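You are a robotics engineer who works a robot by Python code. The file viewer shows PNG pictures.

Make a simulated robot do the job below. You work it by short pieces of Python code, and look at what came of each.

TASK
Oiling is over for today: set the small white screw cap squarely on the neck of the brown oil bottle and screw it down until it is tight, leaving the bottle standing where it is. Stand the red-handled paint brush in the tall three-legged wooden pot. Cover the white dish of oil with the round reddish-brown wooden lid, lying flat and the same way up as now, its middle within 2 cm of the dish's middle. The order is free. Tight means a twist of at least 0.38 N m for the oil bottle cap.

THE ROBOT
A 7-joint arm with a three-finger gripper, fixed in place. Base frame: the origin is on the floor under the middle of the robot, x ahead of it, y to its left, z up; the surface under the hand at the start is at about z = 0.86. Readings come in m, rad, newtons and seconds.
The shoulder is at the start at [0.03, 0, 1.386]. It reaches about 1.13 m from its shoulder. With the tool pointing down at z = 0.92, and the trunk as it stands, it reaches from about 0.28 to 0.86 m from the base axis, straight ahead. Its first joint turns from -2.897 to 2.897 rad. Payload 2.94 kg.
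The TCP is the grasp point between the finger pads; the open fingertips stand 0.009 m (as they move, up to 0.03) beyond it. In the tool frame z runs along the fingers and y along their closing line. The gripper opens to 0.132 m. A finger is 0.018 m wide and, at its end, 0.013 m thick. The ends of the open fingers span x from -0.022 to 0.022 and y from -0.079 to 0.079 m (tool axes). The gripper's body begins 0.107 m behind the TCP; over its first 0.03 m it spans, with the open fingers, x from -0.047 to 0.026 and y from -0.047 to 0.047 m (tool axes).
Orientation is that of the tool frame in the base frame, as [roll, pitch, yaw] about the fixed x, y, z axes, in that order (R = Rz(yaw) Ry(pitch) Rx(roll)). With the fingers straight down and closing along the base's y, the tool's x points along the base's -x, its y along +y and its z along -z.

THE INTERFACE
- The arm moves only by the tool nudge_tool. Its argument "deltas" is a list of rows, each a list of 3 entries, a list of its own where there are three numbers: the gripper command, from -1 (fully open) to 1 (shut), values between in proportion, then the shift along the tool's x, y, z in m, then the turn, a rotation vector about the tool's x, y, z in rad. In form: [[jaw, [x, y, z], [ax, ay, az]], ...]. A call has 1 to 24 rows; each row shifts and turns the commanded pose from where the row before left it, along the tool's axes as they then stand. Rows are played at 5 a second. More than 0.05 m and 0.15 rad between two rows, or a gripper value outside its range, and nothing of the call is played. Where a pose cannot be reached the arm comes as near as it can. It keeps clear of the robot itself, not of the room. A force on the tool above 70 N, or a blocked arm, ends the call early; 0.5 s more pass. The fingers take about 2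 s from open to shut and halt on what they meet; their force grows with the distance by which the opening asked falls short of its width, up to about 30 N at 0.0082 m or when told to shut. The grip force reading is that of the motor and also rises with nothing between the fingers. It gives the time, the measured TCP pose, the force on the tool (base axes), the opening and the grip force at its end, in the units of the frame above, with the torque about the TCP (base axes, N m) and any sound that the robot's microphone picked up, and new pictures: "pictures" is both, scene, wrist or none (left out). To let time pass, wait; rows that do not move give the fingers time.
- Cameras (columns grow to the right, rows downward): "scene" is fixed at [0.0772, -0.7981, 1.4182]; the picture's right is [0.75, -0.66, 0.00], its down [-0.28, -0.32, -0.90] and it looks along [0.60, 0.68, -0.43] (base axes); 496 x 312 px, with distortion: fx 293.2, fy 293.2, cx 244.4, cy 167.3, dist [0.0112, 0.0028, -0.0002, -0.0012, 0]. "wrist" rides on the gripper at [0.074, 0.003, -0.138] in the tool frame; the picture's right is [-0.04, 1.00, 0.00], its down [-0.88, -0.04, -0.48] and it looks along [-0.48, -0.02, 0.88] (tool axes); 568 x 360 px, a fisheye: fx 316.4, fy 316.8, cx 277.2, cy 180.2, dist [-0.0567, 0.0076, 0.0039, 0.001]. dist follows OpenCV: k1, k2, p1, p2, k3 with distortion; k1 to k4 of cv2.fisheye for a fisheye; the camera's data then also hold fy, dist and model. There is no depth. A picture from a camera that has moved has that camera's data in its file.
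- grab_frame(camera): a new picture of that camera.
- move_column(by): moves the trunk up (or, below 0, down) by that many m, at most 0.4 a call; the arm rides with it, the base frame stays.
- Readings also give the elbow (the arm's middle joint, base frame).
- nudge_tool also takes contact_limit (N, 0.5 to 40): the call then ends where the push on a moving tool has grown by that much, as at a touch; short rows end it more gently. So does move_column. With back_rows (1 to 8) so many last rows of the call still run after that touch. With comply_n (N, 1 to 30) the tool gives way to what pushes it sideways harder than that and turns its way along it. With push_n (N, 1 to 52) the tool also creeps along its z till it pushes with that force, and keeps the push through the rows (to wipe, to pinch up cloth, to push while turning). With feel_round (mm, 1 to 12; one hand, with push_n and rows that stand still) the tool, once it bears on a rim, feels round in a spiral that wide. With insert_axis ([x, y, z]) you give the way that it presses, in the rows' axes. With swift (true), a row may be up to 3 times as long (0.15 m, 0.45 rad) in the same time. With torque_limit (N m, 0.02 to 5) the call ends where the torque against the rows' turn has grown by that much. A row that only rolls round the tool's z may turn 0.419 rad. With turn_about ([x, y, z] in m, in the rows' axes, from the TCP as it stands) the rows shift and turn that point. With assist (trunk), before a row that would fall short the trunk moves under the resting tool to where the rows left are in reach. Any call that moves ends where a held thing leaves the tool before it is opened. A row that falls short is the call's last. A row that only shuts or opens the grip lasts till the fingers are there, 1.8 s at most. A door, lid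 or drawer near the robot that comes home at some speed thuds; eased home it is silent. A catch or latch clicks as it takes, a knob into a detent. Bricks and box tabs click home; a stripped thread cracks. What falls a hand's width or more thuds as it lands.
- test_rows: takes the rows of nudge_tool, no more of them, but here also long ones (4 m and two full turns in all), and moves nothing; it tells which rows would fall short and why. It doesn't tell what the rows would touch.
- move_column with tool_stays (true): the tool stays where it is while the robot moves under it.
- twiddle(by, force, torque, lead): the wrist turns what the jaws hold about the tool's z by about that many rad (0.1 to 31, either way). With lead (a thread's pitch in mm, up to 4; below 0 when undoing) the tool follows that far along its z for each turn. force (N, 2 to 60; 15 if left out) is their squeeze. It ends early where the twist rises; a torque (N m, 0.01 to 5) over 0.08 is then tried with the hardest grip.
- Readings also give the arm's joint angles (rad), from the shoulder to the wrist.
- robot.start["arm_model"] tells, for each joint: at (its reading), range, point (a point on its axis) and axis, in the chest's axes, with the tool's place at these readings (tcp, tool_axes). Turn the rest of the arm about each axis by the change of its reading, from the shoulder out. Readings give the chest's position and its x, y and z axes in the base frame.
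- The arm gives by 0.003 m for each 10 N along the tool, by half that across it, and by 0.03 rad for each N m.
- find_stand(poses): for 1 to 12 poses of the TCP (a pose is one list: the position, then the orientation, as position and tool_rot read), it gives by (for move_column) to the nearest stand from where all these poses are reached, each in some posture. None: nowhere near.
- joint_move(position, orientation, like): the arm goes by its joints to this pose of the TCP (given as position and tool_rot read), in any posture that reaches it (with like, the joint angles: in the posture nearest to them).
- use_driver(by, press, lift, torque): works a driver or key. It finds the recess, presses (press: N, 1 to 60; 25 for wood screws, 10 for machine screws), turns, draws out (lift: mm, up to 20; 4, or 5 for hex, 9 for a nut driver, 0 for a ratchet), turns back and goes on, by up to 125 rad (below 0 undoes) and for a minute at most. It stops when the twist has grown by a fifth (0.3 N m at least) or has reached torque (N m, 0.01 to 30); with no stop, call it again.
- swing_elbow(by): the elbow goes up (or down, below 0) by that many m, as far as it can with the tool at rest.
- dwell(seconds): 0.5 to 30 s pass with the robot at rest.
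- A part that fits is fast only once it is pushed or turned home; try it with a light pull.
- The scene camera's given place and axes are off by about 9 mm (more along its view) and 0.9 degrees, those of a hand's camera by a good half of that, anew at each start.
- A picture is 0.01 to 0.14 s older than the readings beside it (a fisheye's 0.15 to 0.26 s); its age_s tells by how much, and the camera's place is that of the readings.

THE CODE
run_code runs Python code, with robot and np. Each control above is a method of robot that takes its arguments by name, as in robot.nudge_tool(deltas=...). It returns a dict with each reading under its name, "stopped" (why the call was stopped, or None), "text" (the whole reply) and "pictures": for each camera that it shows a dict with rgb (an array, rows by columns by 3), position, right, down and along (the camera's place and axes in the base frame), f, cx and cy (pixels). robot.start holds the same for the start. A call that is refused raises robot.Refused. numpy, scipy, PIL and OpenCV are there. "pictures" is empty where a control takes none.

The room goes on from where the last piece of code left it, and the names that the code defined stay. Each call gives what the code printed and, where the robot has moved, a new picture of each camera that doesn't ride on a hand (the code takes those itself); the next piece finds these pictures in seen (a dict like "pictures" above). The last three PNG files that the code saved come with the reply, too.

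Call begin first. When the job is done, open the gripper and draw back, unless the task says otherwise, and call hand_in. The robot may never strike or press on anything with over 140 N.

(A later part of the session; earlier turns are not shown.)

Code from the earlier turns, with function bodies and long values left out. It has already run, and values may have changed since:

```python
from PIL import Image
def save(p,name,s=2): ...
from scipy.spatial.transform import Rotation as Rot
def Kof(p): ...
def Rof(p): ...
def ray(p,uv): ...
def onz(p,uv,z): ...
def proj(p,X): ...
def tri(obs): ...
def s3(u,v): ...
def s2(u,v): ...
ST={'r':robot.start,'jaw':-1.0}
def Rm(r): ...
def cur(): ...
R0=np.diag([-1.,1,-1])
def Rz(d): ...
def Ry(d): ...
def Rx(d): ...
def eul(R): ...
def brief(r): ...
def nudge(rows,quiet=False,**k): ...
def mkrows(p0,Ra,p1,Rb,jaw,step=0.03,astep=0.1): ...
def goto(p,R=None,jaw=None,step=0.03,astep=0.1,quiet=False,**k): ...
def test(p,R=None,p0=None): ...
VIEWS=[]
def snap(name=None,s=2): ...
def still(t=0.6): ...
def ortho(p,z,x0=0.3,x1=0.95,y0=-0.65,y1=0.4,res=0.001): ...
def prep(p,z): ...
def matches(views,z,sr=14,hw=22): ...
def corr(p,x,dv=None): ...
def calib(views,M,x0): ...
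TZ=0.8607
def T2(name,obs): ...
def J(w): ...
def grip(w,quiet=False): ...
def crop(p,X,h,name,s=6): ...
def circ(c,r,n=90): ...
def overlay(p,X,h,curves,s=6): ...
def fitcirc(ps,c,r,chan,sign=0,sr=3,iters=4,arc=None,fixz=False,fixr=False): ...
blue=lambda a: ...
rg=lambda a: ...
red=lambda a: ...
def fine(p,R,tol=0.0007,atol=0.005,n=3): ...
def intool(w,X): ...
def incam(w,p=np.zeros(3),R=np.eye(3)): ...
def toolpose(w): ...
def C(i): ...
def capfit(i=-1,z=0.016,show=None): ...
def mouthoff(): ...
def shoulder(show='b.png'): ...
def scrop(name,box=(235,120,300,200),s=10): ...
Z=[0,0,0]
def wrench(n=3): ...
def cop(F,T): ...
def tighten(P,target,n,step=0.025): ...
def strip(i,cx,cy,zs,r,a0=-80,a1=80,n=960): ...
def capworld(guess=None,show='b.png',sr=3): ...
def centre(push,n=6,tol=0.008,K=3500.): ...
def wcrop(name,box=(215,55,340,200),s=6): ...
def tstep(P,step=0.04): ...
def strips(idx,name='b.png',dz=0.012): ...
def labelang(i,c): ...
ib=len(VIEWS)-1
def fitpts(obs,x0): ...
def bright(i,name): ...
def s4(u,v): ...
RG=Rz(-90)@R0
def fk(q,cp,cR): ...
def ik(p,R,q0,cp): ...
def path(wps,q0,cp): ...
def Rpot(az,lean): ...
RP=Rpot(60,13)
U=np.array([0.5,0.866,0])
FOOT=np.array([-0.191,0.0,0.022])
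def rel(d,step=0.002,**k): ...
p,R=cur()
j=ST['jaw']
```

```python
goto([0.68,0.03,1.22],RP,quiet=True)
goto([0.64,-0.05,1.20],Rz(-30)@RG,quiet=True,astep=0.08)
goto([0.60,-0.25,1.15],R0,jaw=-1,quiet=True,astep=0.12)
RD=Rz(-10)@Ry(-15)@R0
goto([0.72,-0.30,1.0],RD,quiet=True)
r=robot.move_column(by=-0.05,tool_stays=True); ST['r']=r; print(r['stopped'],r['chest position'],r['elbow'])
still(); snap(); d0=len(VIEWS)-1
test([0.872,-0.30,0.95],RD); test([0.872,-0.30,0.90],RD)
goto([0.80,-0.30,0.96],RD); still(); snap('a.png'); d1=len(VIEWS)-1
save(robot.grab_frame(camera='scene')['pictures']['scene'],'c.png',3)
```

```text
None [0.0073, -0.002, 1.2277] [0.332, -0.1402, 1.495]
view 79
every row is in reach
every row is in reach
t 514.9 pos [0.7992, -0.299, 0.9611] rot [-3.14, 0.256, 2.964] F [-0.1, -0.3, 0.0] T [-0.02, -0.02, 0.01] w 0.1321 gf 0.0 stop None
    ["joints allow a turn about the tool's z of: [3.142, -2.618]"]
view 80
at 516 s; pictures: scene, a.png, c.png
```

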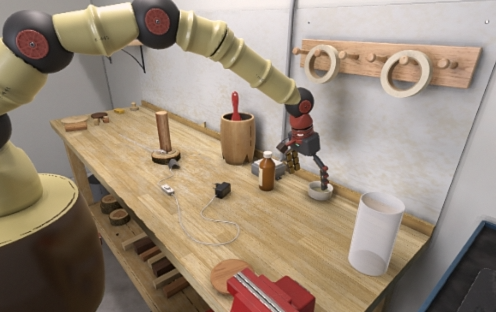

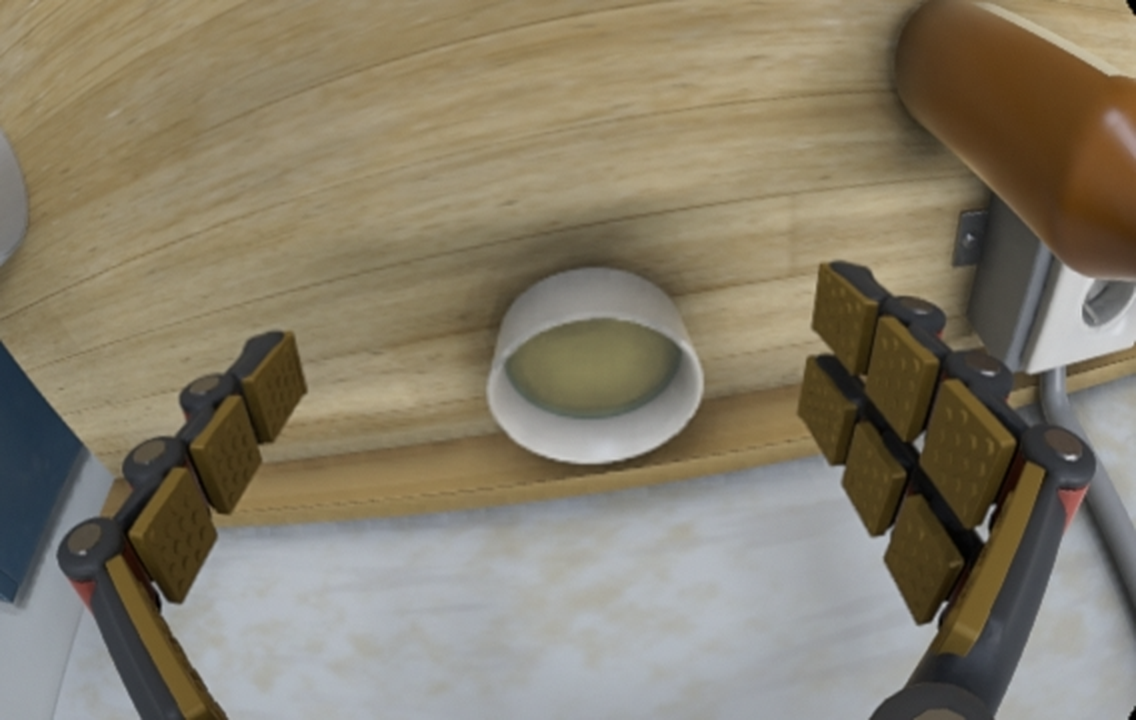

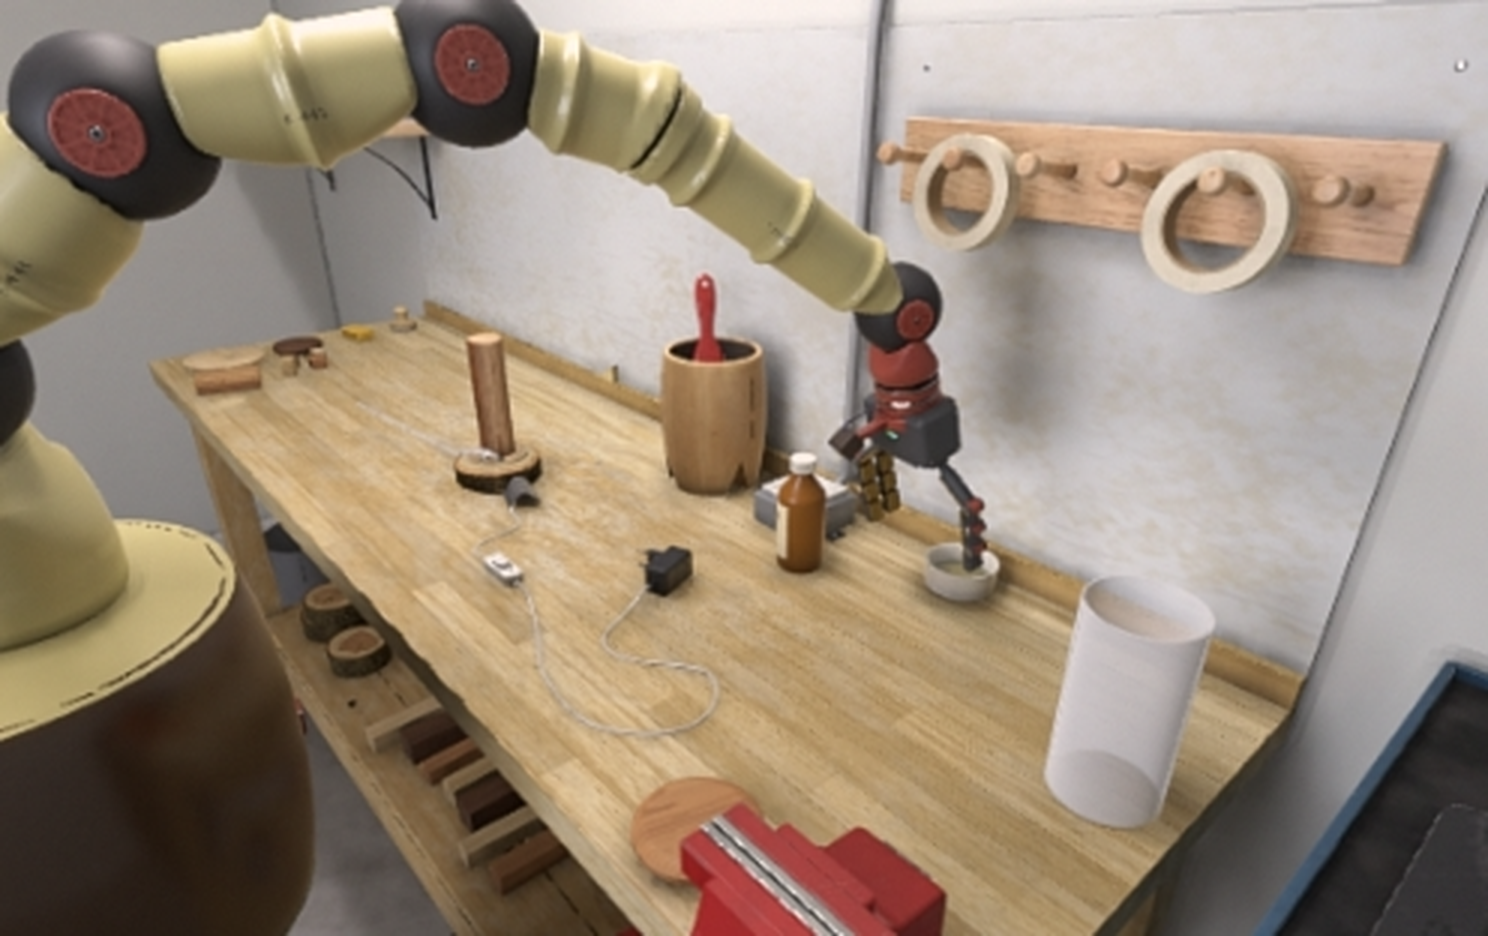

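```python
vs=[d0,d1,18,33,36,38,46,ib]
dx,e=fitcirc([C(i) for i in vs],[0.8794,-0.3011,0.893],0.044,blue,-1,sr=4,arc=lambda c:c>-0.2); print(dx,e)
lipP=lambda x,z:np.c_[np.full(40,x),np.linspace(-0.38,-0.22,40),np.full(40,z)]
ims=[overlay(C(i),dx[:3],70,[(circ(dx[:3],dx[3],40),(255,0,0)),(lipP(0.931,TZ),(0,0,255)),(lipP(0.931,0.893),(0,255,0)),(lipP(0.945,0.893),(0,0,0))],s=4) for i in (d1,33,38,ib)]
Image.fromarray(np.vstack([np.hstack(ims[:2]),np.hstack(ims[2:])])).save('b.png')
goto([0.68,-0.30,1.02],RD,quiet=True)
RL=Rx(-15)@Rz(-90)@R0
goto([0.50,-0.32,1.02],Rz(-50)@Ry(-15)@R0,quiet=True)
goto([0.397,-0.37,0.96],RL); still(); snap('a.png'); print(ST['r']['joint angles'],ST['r']['elbow'])
x,e=fitcirc([C(-1)],[0.397,-0.3944,0.875],0.0537,rg,-1,fixz=True); print(x,e)
```

```text
[ 0.8775 -0.298   0.8988  0.0425] 0.4364037525365574
t 522.3 pos [0.399, -0.3715, 0.9578] rot [-3.14, 0.263, 1.572] F [1.2, -0.1, 0.2] T [0.04, 0.0, -0.02] w 0.1321 gf 0.0 stop None
    ["joints allow a turn about the tool's z of: [1.745, -4.538]"]
view 81
[0.689, 0.066, 0.88, 1.646, -0.506, 0.424, 1.332] [0.2016, -0.1394, 1.5473]
[ 0.3978 -0.3952  0.875   0.0544] 0.3462051400458531
at 523 s; pictures: scene, b.png, a.png
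```

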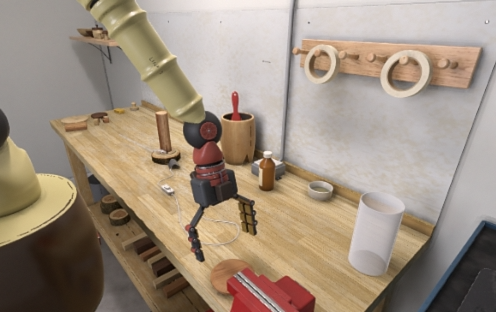

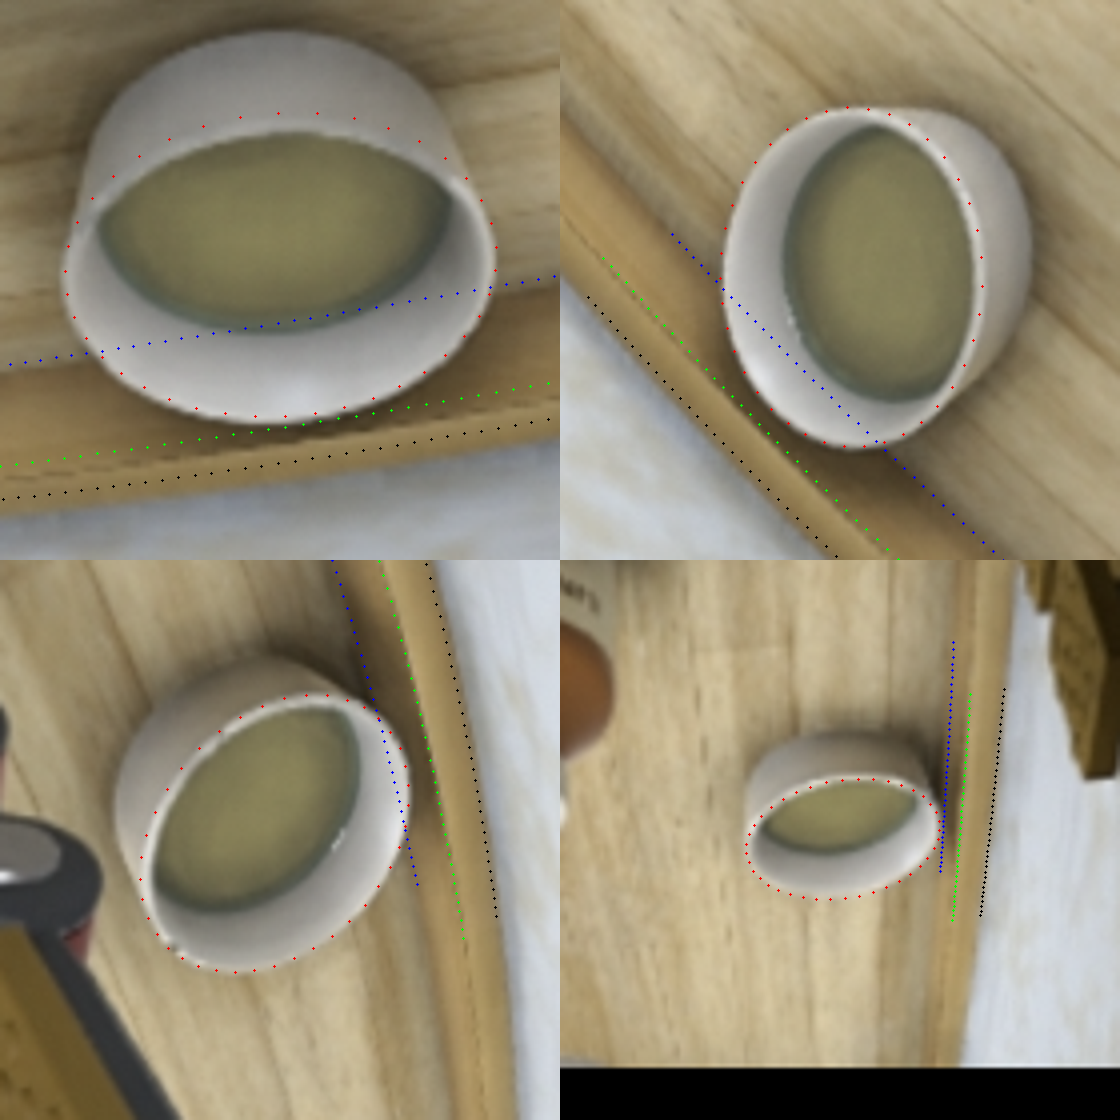

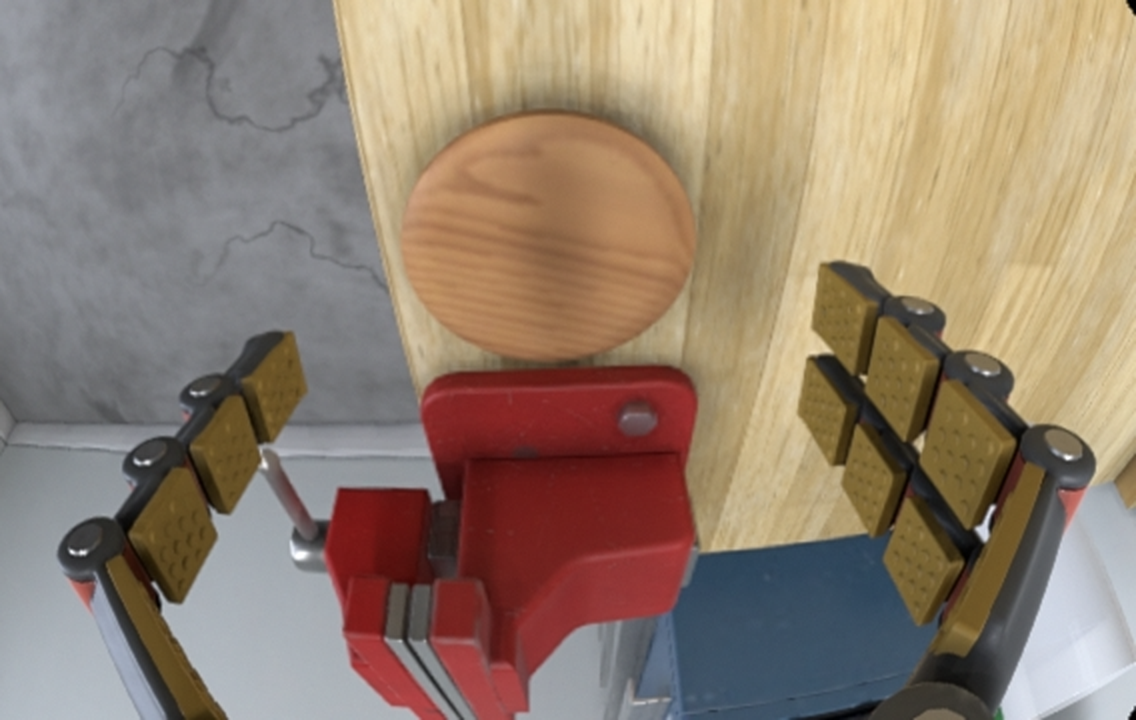

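```python
DISH=np.array([0.8775,-0.298,0.8995])
goto([0.3972,-0.3897,0.915],RL,jaw=J(0.126),step=0.015); still(); snap()
q=C(-1); x,e=fitcirc([q],[0.397,-0.3944,0.875],0.0537,rg,-1,fixz=True); print(x,e,q['tp'],Rot.from_matrix(q['tR']@RL.T).as_rotvec())
tgt=np.array([x[0]-0.0007,x[1]+0.0049,0.8875]); d=tgt-q['tp']; print(d)
rel([d[0],d[1],0],0.004,quiet=True)
rel([0,0,d[2]],0.002,contact_limit=3); still(); snap('a.png')
q=C(-1); x,e=fitcirc([q],[0.397,-0.3944,0.875],0.0537,rg,-1,fixz=True); print(x,e,q['tp'],intool(q,[x[0],x[1],0.870]))
scrop('c.png',(180,200,290,310),8)
```

```text
t 524.2 pos [0.3977, -0.3883, 0.9136] rot [3.132, 0.26, 1.57] F [-0.3, -0.4, -0.4] T [0.0, 0.0, 0.01] w 0.1259 gf 0.1 stop None
    ["joints allow a turn about the tool's z of: [1.745, -4.712]"]
view 82
[ 0.3982 -0.3955  0.875   0.0545] 0.6127617010869446 [ 0.3977 -0.388   0.9141] [ 0.0011 -0.0105  0.0007]
[-0.0002 -0.0026 -0.0266]
t 528.6 pos [0.3956, -0.3908, 0.8868] rot [3.132, 0.26, 1.57] F [0.2, -0.6, -0.3] T [-0.03, -0.02, -0.03] w 0.1259 gf 0.1 stop None
    ["joints allow a turn about the tool's z of: [1.745, -4.887]"]
view 83
[ 0.3976 -0.3953  0.875   0.0545] 0.44512990047124495 [ 0.3964 -0.3902  0.8879] [-0.0003  0.001   0.0186]
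at 529 s; pictures: scene, a.png, c.png
```

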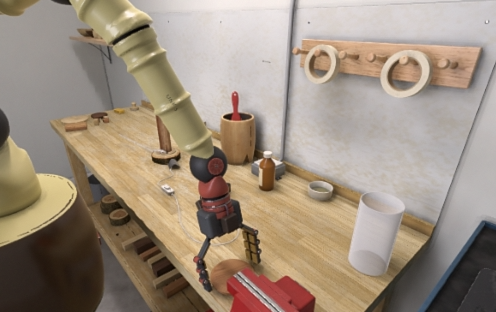

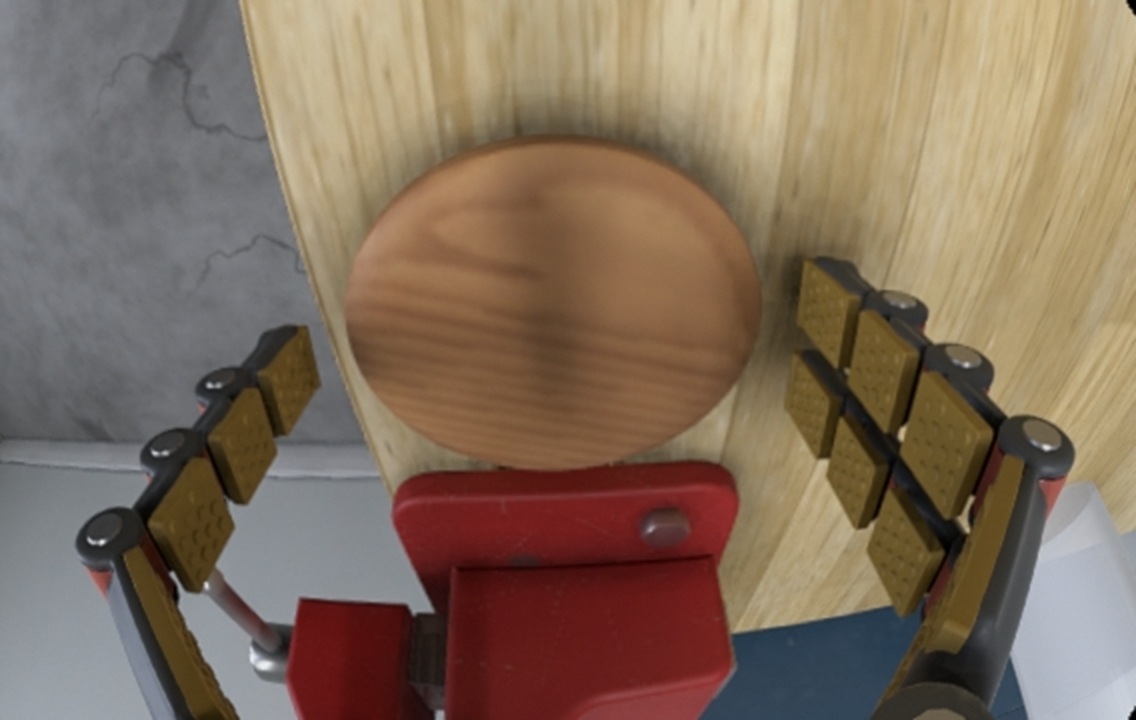

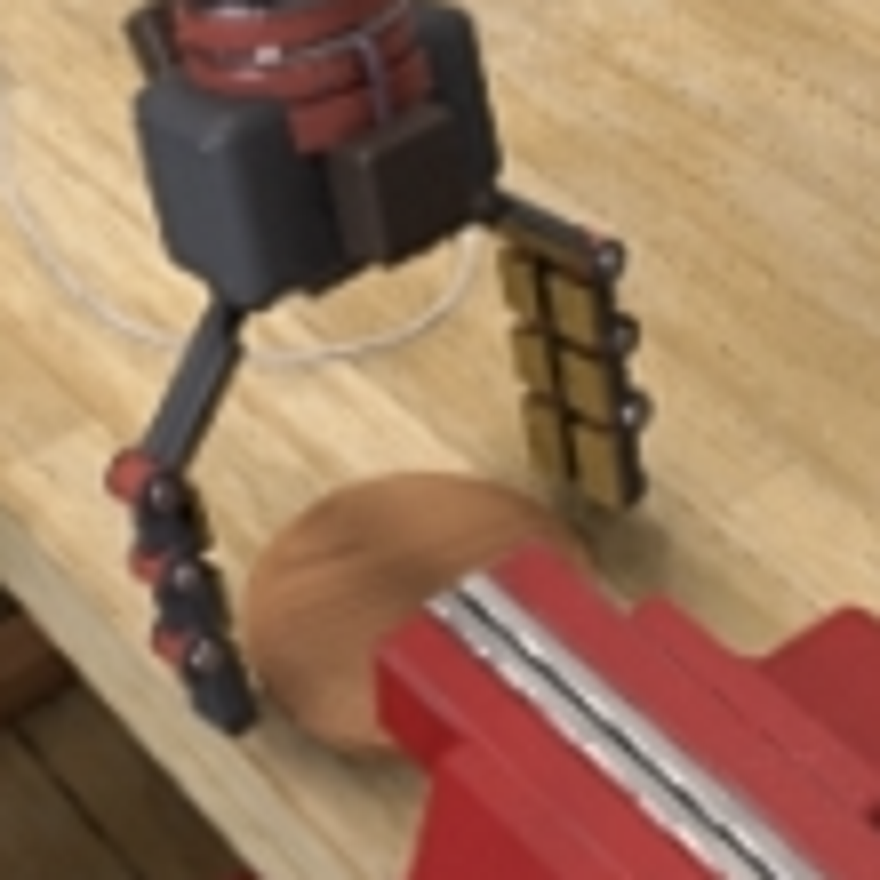

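```python
grip(0.114)
rel([0,0,-0.007],0.0007,contact_limit=2); F,T=wrench(2); print(F,T)
rel([0,0,0.0028+max(F[2],0)*0.0003],0.002)
nudge([[J(w),Z,Z] for w in (0.11,0.107,0.104,0.101,0.098,0.095)]+[[J(0.095),Z,Z]]*4); print(wrench(2)); snap('a.png'); la=len(VIEWS)-1
q=C(-1); x,e=fitcirc([q],[0.397,-0.3944,0.875],0.0537,rg,-1,fixz=True); print(x,e,q['tp']); LIDT=intool(q,[x[0],x[1],TZ]); LIDN=q['tR'].T@[0,0,1]; print(LIDT,LIDN)
rel([0,0,0.02],0.003); print(wrench(3)); snap('b.png'); scrop('c.png',(180,200,290,310),8)
```

```text
t 530.8 pos [0.3959, -0.3911, 0.8873] rot [3.132, 0.258, 1.57] F [0.2, 0.1, 0.0] T [-0.01, -0.02, 0.02] w 0.1141 gf 0.1 stop None
    ['mean force: [0.11, -0.01, -0.11]', "joints allow a turn about the tool's z of: [1.745, -4.887]"]
t 533.9 pos [0.3956, -0.3904, 0.8814] rot [3.132, 0.258, 1.57] F [-0.3, 0.1, -0.6] T [0.05, -0.03, -0.03] w 0.1141 gf 0.5 stop stopped in row 11: the force on the tool changed by as much as was asked; the commanded pose now lies on the row's line, as far along as the tool got
    ["joints allow a turn about the tool's z of: [1.745, -4.887]", "stopped in row 11: the force on the tool changed by as much as was asked; the commanded pose now lies on the row's line, as far along as the tool got"]
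[ 0.13  -0.215  0.09 ] [ 0.005  0.01  -0.01 ]
t 535.6 pos [0.3975, -0.3897, 0.8832] rot [3.132, 0.258, 1.57] F [-0.3, 0.0, 0.0] T [-0.01, 0.01, -0.05] w 0.1141 gf 0.0 stop None
    ["joints allow a turn about the tool's z of: [1.745, -4.887]"]
t 538.7 pos [0.3961, -0.3904, 0.8848] rot [3.134, 0.258, 1.57] F [-1.5, 1.3, 3.2] T [-0.02, -0.05, -0.01] w 0.1071 gf 28.8 stop None
    ['mean force: [-0.5, 0.61, 1.55]', "joints allow a turn about the tool's z of: [1.745, -4.887]"]
(array([-1.155,  0.47 ,  2.905]), array([-0.005,  0.   ,  0.015]))
view 84
[ 0.3972 -0.3957  0.875   0.0547] 0.9487152866945328 [ 0.3963 -0.3908  0.8849]
[0.0015 0.0007 0.0247] [-0.2555  0.0076 -0.9668]
t 541.5 pos [0.396, -0.3897, 0.9048] rot [3.134, 0.259, 1.568] F [0.4, -0.5, -0.6] T [-0.01, 0.01, 0.01] w 0.1071 gf 28.8 stop None
    ["joints allow a turn about the tool's z of: [1.92, -4.712]"]
(array([ 0.09  ,  0.08  , -1.0733]), array([ 0.0167, -0.02  , -0.0067]))
view 85
at 543 s; pictures: scene, a.png, b.png, c.png
```

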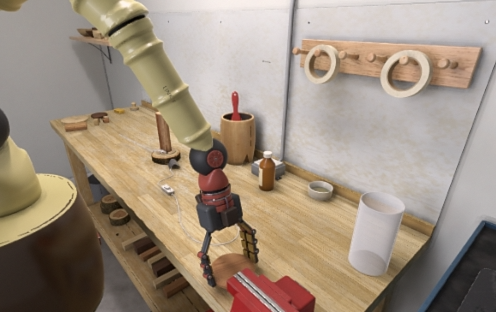

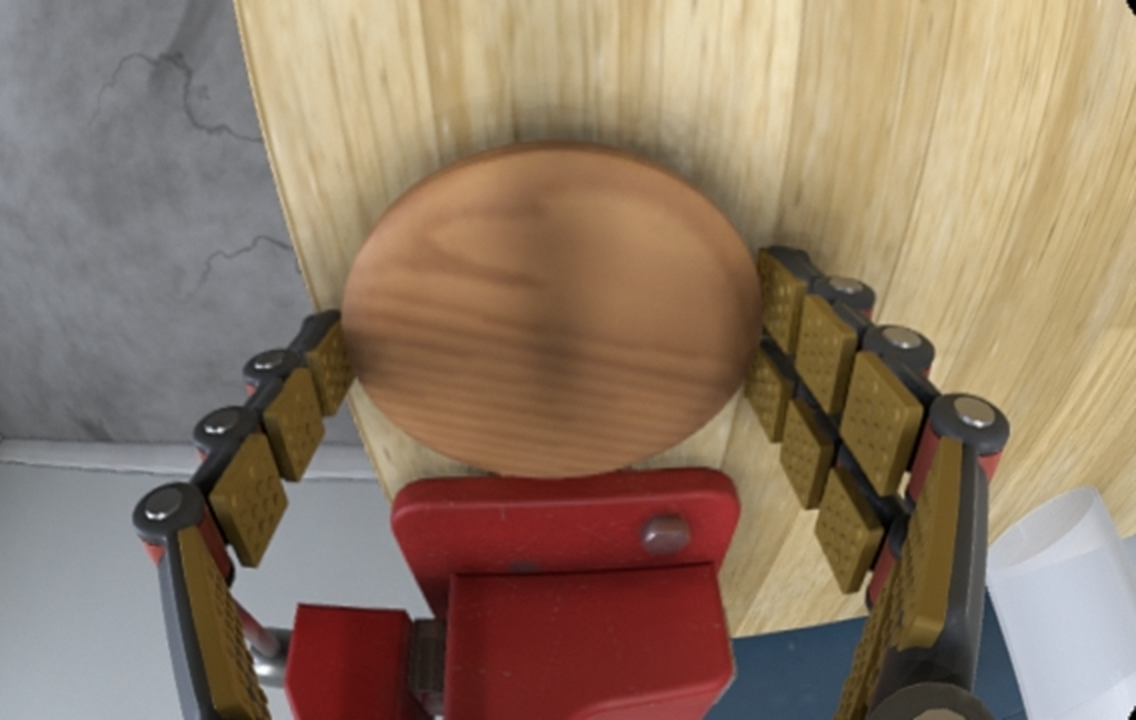

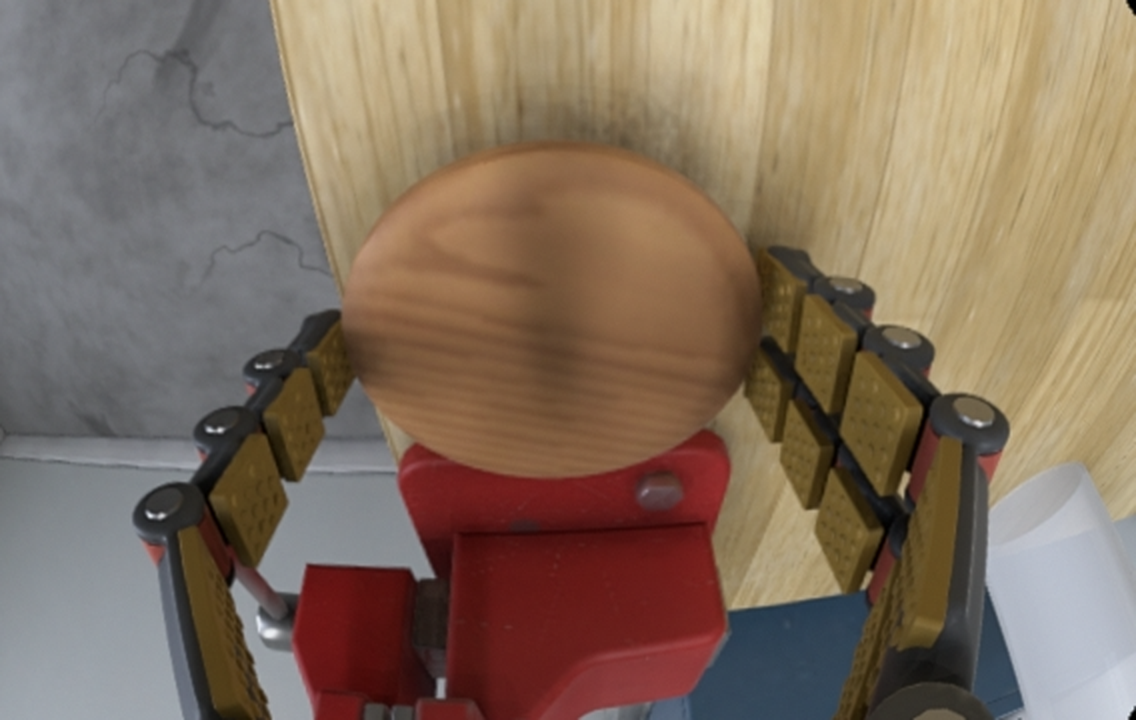

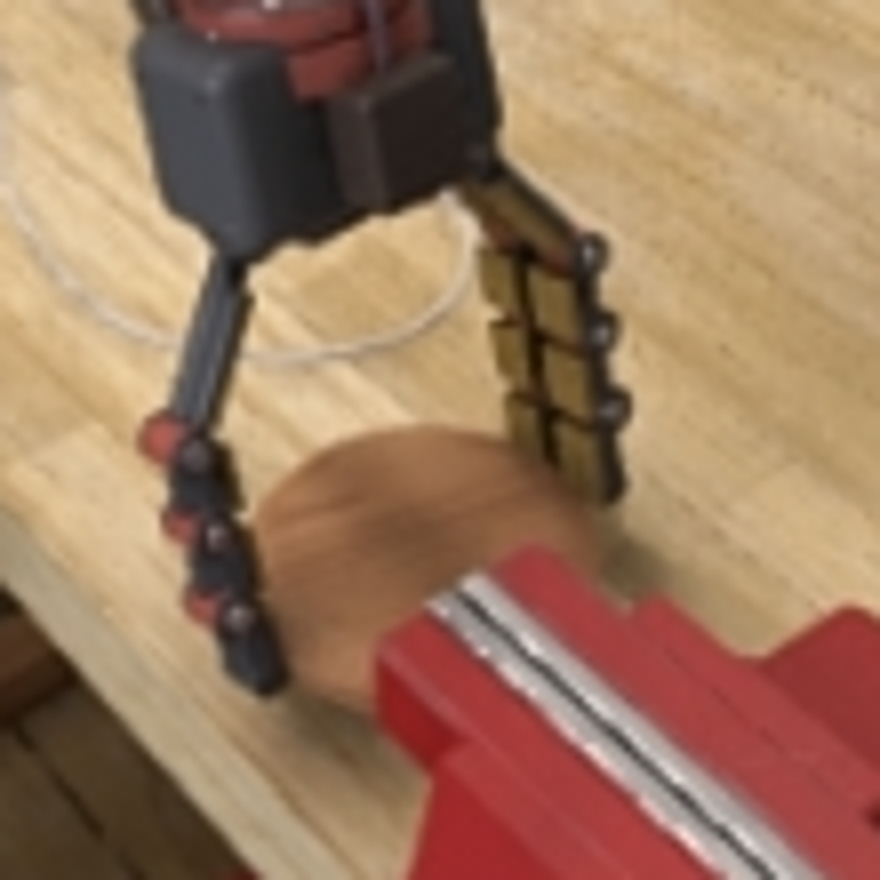

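```python
p,R=cur()
goto([0.43,-0.35,0.95],RL,step=0.012,quiet=True)
goto([0.58,-0.31,0.96],RD,step=0.015,astep=0.07,quiet=True)
still(); snap(); print('diff',np.abs(VIEWS[-1]['rgb'][90:220,190:360].astype(float)-VIEWS[la]['rgb'][90:220,190:360]).mean(),ST['r']['width'],RD@LIDN)
TGT=np.array([0.8745,-0.298,0.8995])
tcp=TGT+[0,0,0.018]-RD@LIDT; print(tcp); test(tcp,RD)
goto([0.78,-0.30,tcp[2]+0.005],RD,step=0.02,quiet=True); still(); snap('a.png')
goto(tcp,RD,step=0.008,contact_limit=3); print(wrench(2)); snap('b.png'); print(ST['r']['joint angles'])
q=C(-1); print('lid bottom',q['tp']+q['tR']@LIDT,'normal',q['tR']@LIDN)
scrop('c.png',(275,120,375,220),9)
```

```text
view 86
diff 16.050150829562593 0.1071 [-0.002   0.0081  1.    ]
[ 0.8695 -0.2979  0.9417]
every row is in reach
view 87
t 557.1 pos [0.8695, -0.2993, 0.9428] rot [3.14, 0.262, 2.968] F [-0.3, 0.5, -0.2] T [0.01, 0.0, -0.02] w 0.1071 gf 28.4 stop None
    ["joints allow a turn about the tool's z of: [3.142, -2.793]"]
(array([ 0.165, -0.195, -0.935]), array([0.01, 0.03, 0.  ]))
view 88
[0.358, 1.082, 0.239, 0.7, 0.066, 0.859, -0.22]
lid bottom [ 0.8743 -0.2992  0.9176] normal [-0.0024  0.0064  1.    ]
at 558 s; pictures: scene, a.png, b.png, c.png
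```

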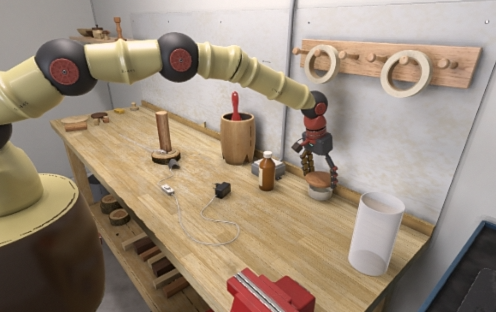

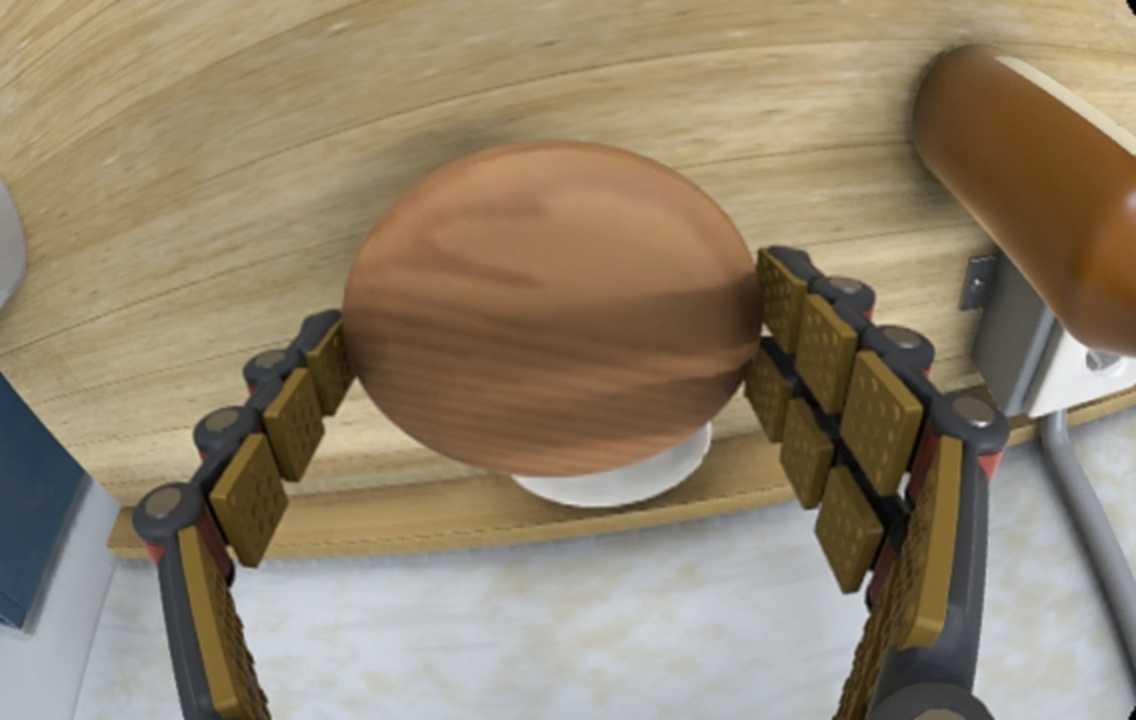

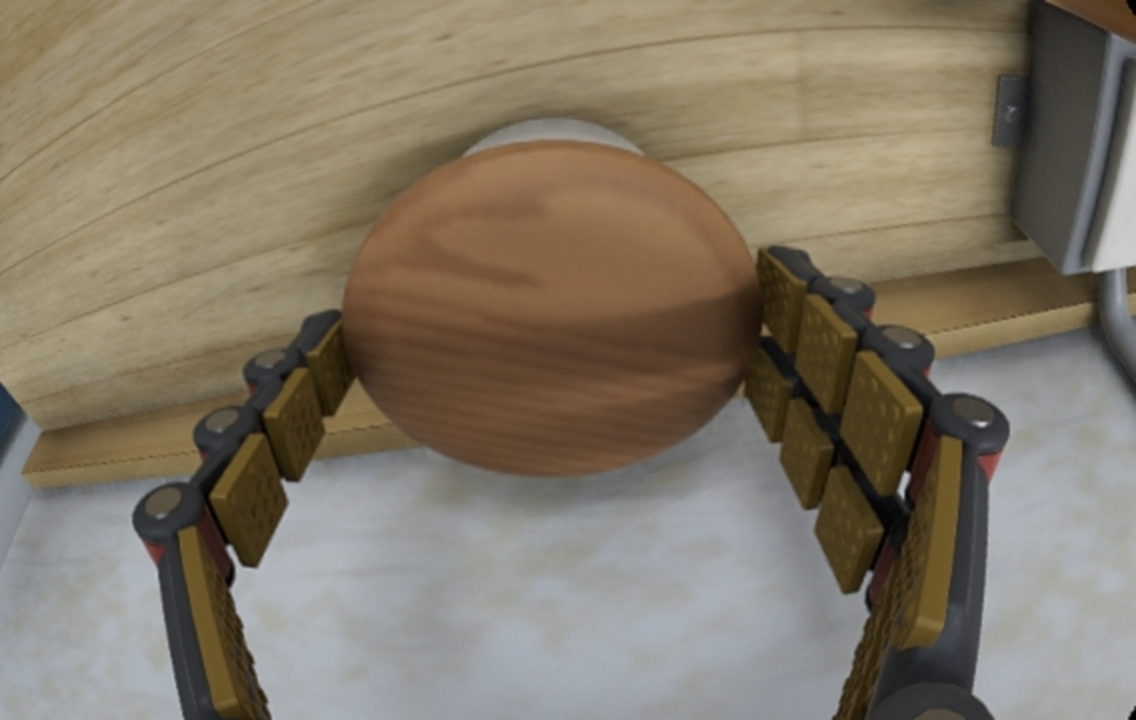

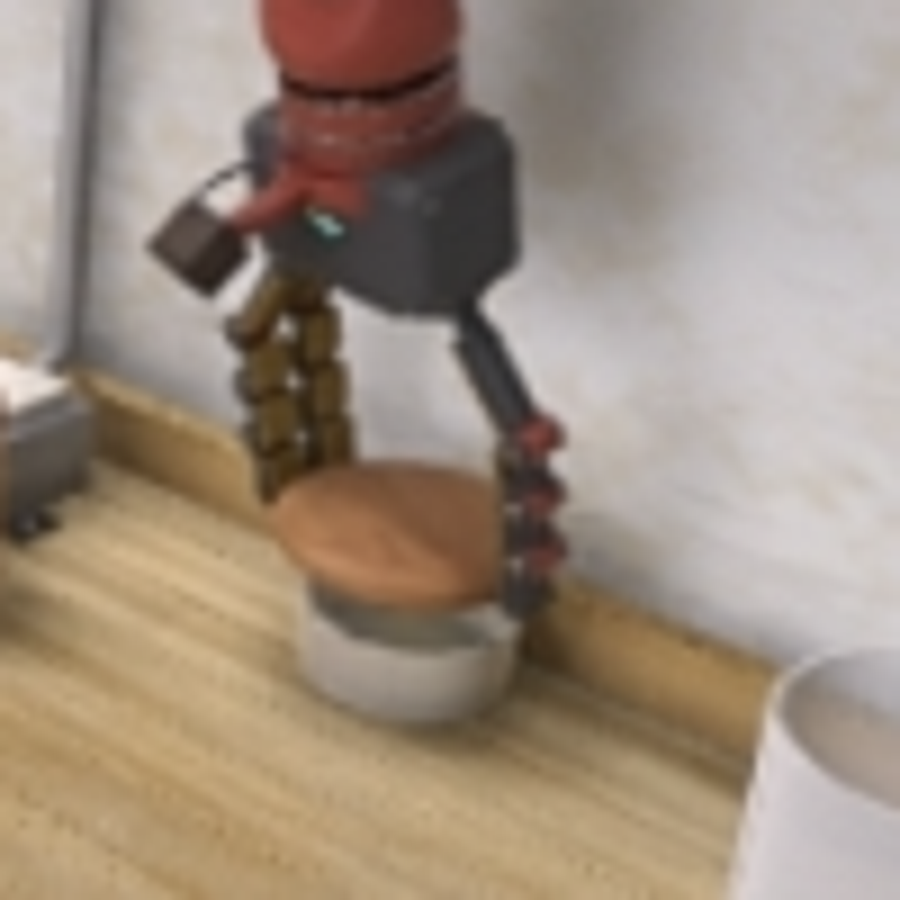

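```python
x,e=fitcirc([C(i) for i in (79,80,33,36,38,46,47)],DISH,0.0425,blue,-1,sr=3,arc=lambda c:c>-0.2); print(x,e)
for i in (79,80,33,38,47): print(i,fitcirc([C(i)],x[:3],x[3],blue,-1,sr=3,arc=lambda c:c>-0.2,fixz=True,fixr=True))
xb,e=fitcirc([C(i) for i in (79,80,88,33,38)],[0.8775,-0.298,0.864],0.039,lambda a:a[...,2].astype(float),-1,sr=4,arc=lambda c:c<-0.8); print('base',xb,e)
Image.fromarray(np.hstack([overlay(C(i),[*xb[:2],0.88],80,[(circ(xb[:3],xb[3],60),(255,0,0)),(circ(x[:3],x[3],60),(0,255,0))],s=4) for i in (80,88)])).save('b.png')
```

```text
[ 0.8774 -0.298   0.899   0.0425] 0.3841171372889769
79 (array([ 0.8762, -0.2983,  0.899 ,  0.0425]), np.float64(0.1751226859781498))
80 (array([ 0.8793, -0.2987,  0.899 ,  0.0425]), np.float64(0.22589849266862205))
33 (array([ 0.877 , -0.2971,  0.899 ,  0.0425]), np.float64(0.14926487743412395))
38 (array([ 0.8775, -0.2983,  0.899 ,  0.0425]), np.float64(0.15076622587436553))
47 (array([ 0.8773, -0.2982,  0.899 ,  0.0425]), np.float64(0.17195120394638916))
base [ 0.8737 -0.2972  0.866   0.0347] 0.6598086378868515
at 558 s; pictures: b.png
```

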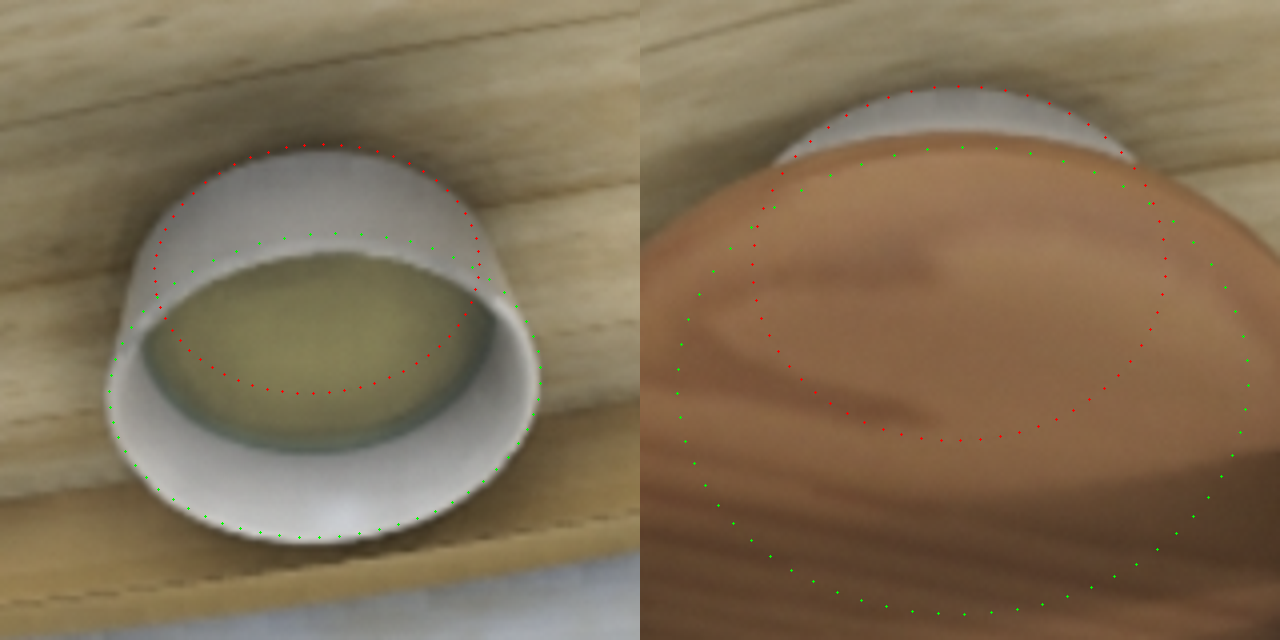

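```python
p,R=cur()
nudge([[ST['jaw'],(R.T@np.array([0.0023,0.0006,0])).tolist(),(R.T@np.array([0.006,0.002,0])).tolist()]],quiet=True)
r=rel([0,0,-0.012],0.002,contact_limit=2,quiet=True)
if not r['stopped']: r=rel([0,0,-0.016],0.0007,contact_limit=2)
print(wrench(3)); snap('a.png'); q=C(-1); print('lid bottom',q['tp']+q['tR']@LIDT,'normal',q['tR']@LIDN)
scrop('c.png',(275,120,375,220),9)
```

```text
t 564.9 pos [0.8727, -0.2975, 0.9204] rot [3.137, 0.259, 2.966] F [0.3, 0.6, -0.2] T [0.07, 0.0, -0.01] w 0.1071 gf 28.3 stop stopped in row 15: the force on the tool changed by as much as was asked; the commanded pose now lies on the row's line, as far along as the tool got
    ["joints allow a turn about the tool's z of: [3.142, -2.793]", "stopped in row 15: the force on the tool changed by as much as was asked; the commanded pose now lies on the row's line, as far along as the tool got"]
(array([0.3067, 0.09  , 0.59  ]), array([ 0.06  ,  0.0033, -0.01  ]))
view 89
lid bottom [ 0.8772 -0.2976  0.8959] normal [-0.0007  0.0033  1.    ]
at 566 s; pictures: scene, a.png, c.png
```

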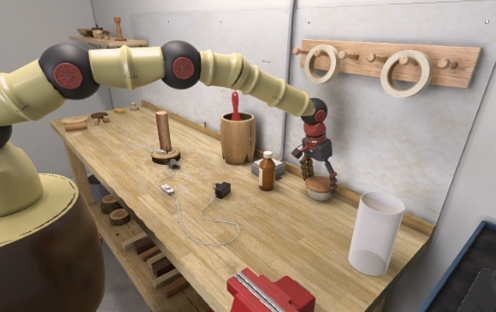

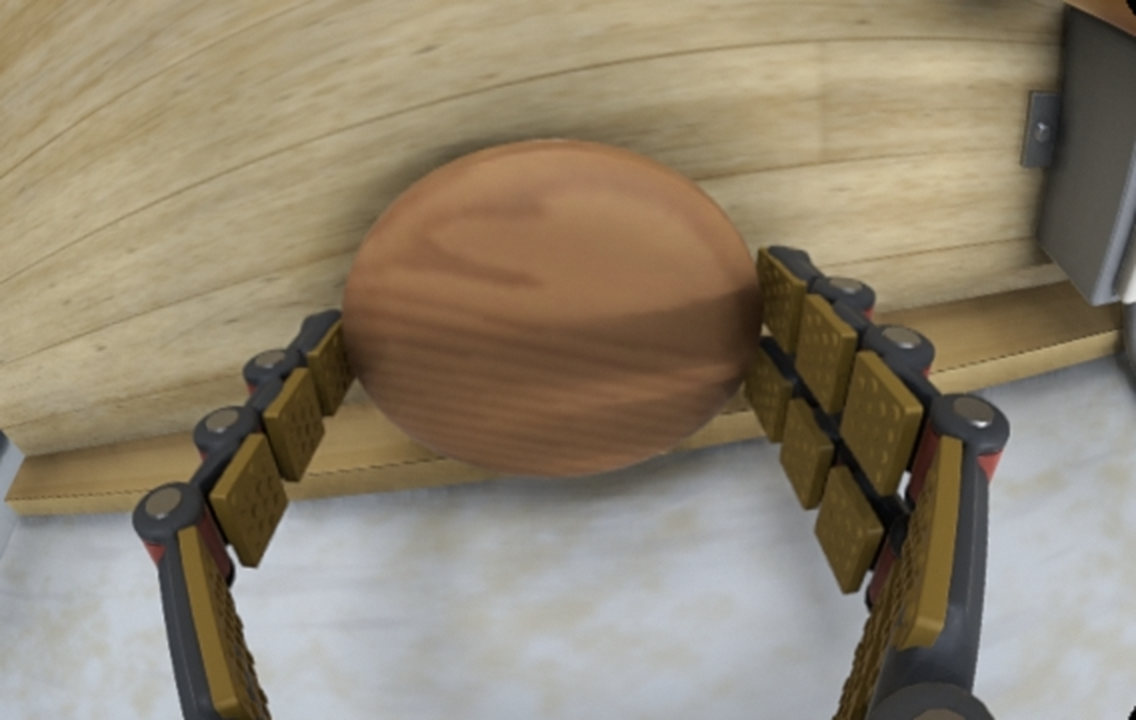

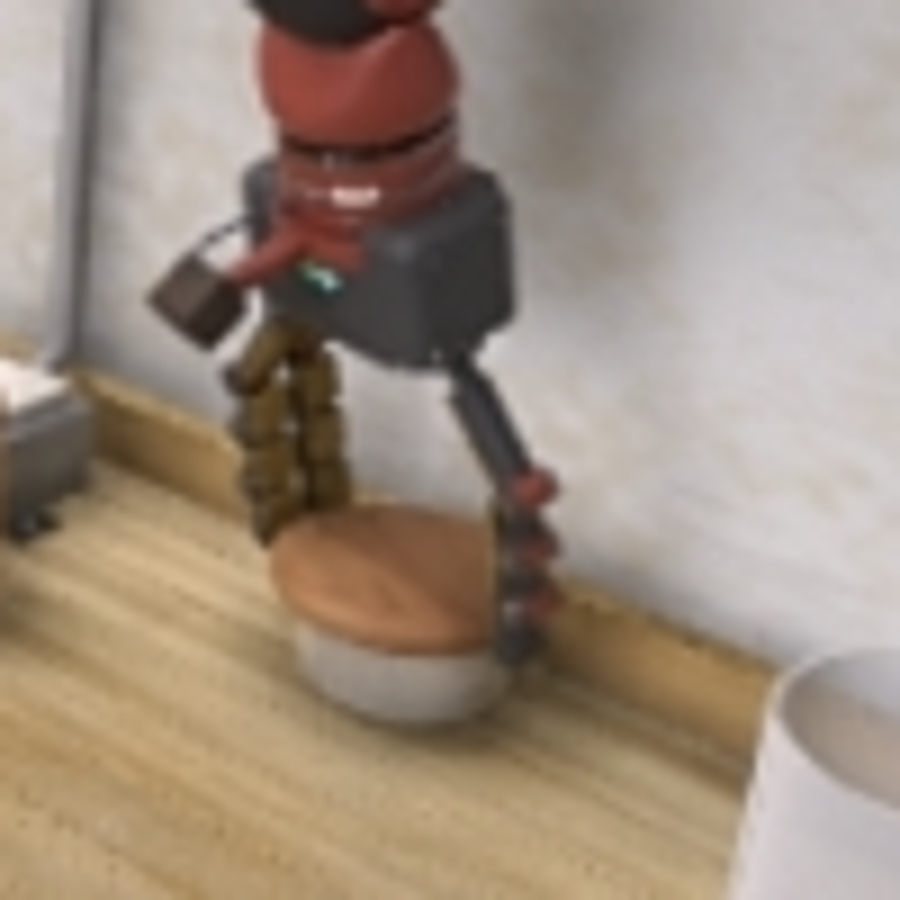

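```python
nudge([[J(w),Z,Z] for w in (0.099,0.103,0.107,0.111,0.116,0.122,0.128)]+[[J(0.128),Z,Z]]*4); still(); snap(); v0=len(VIEWS)-1
j=ST['jaw']
nudge([[j,[0,0,-0.008],Z]]*5); still(); snap(); v1=len(VIEWS)-1
goto([0.78,-0.30,0.98],RD,quiet=True); still(); snap(); v2=len(VIEWS)-1
goto([0.70,-0.33,0.98],RD,quiet=True)
Rs=Ry(-58)@R0
test([0.72,-0.33,0.93],Rs)
lx,e=fitcirc([C(i) for i in (v0,v1,v2)],[0.8772,-0.2976,0.911],0.0544,rg,-1); print(lx,e)
Image.fromarray(overlay(C(v1),lx[:3],110,[(circ(lx[:3],lx[3],60),(0,255,0))],s=4)).save('a.png')
save(VIEWS[v2],'b.png'); scrop('c.png',(275,120,375,220),9)
```

```text
t 570.0 pos [0.873, -0.2977, 0.9205] rot [3.134, 0.258, 2.963] F [-0.8, -0.7, 0.3] T [-0.02, 0.04, 0.0] w 0.1274 gf 0.0 stop None
    ['mean force: [0.06, 0.06, 0.2]', "joints allow a turn about the tool's z of: [3.142, -2.793]"]
view 90
t 572.1 pos [0.8611, -0.2971, 0.9599] rot [3.134, 0.258, 2.963] F [0.1, -0.8, -0.2] T [0.0, 0.01, -0.05] w 0.1274 gf 0.1 stop None
    ["joints allow a turn about the tool's z of: [3.142, -2.793]"]
view 91
view 92
every row is in reach
[ 0.8784 -0.2984  0.9078  0.0554] 1.1680586887986948
at 576 s; pictures: scene, a.png, b.png, c.png
```

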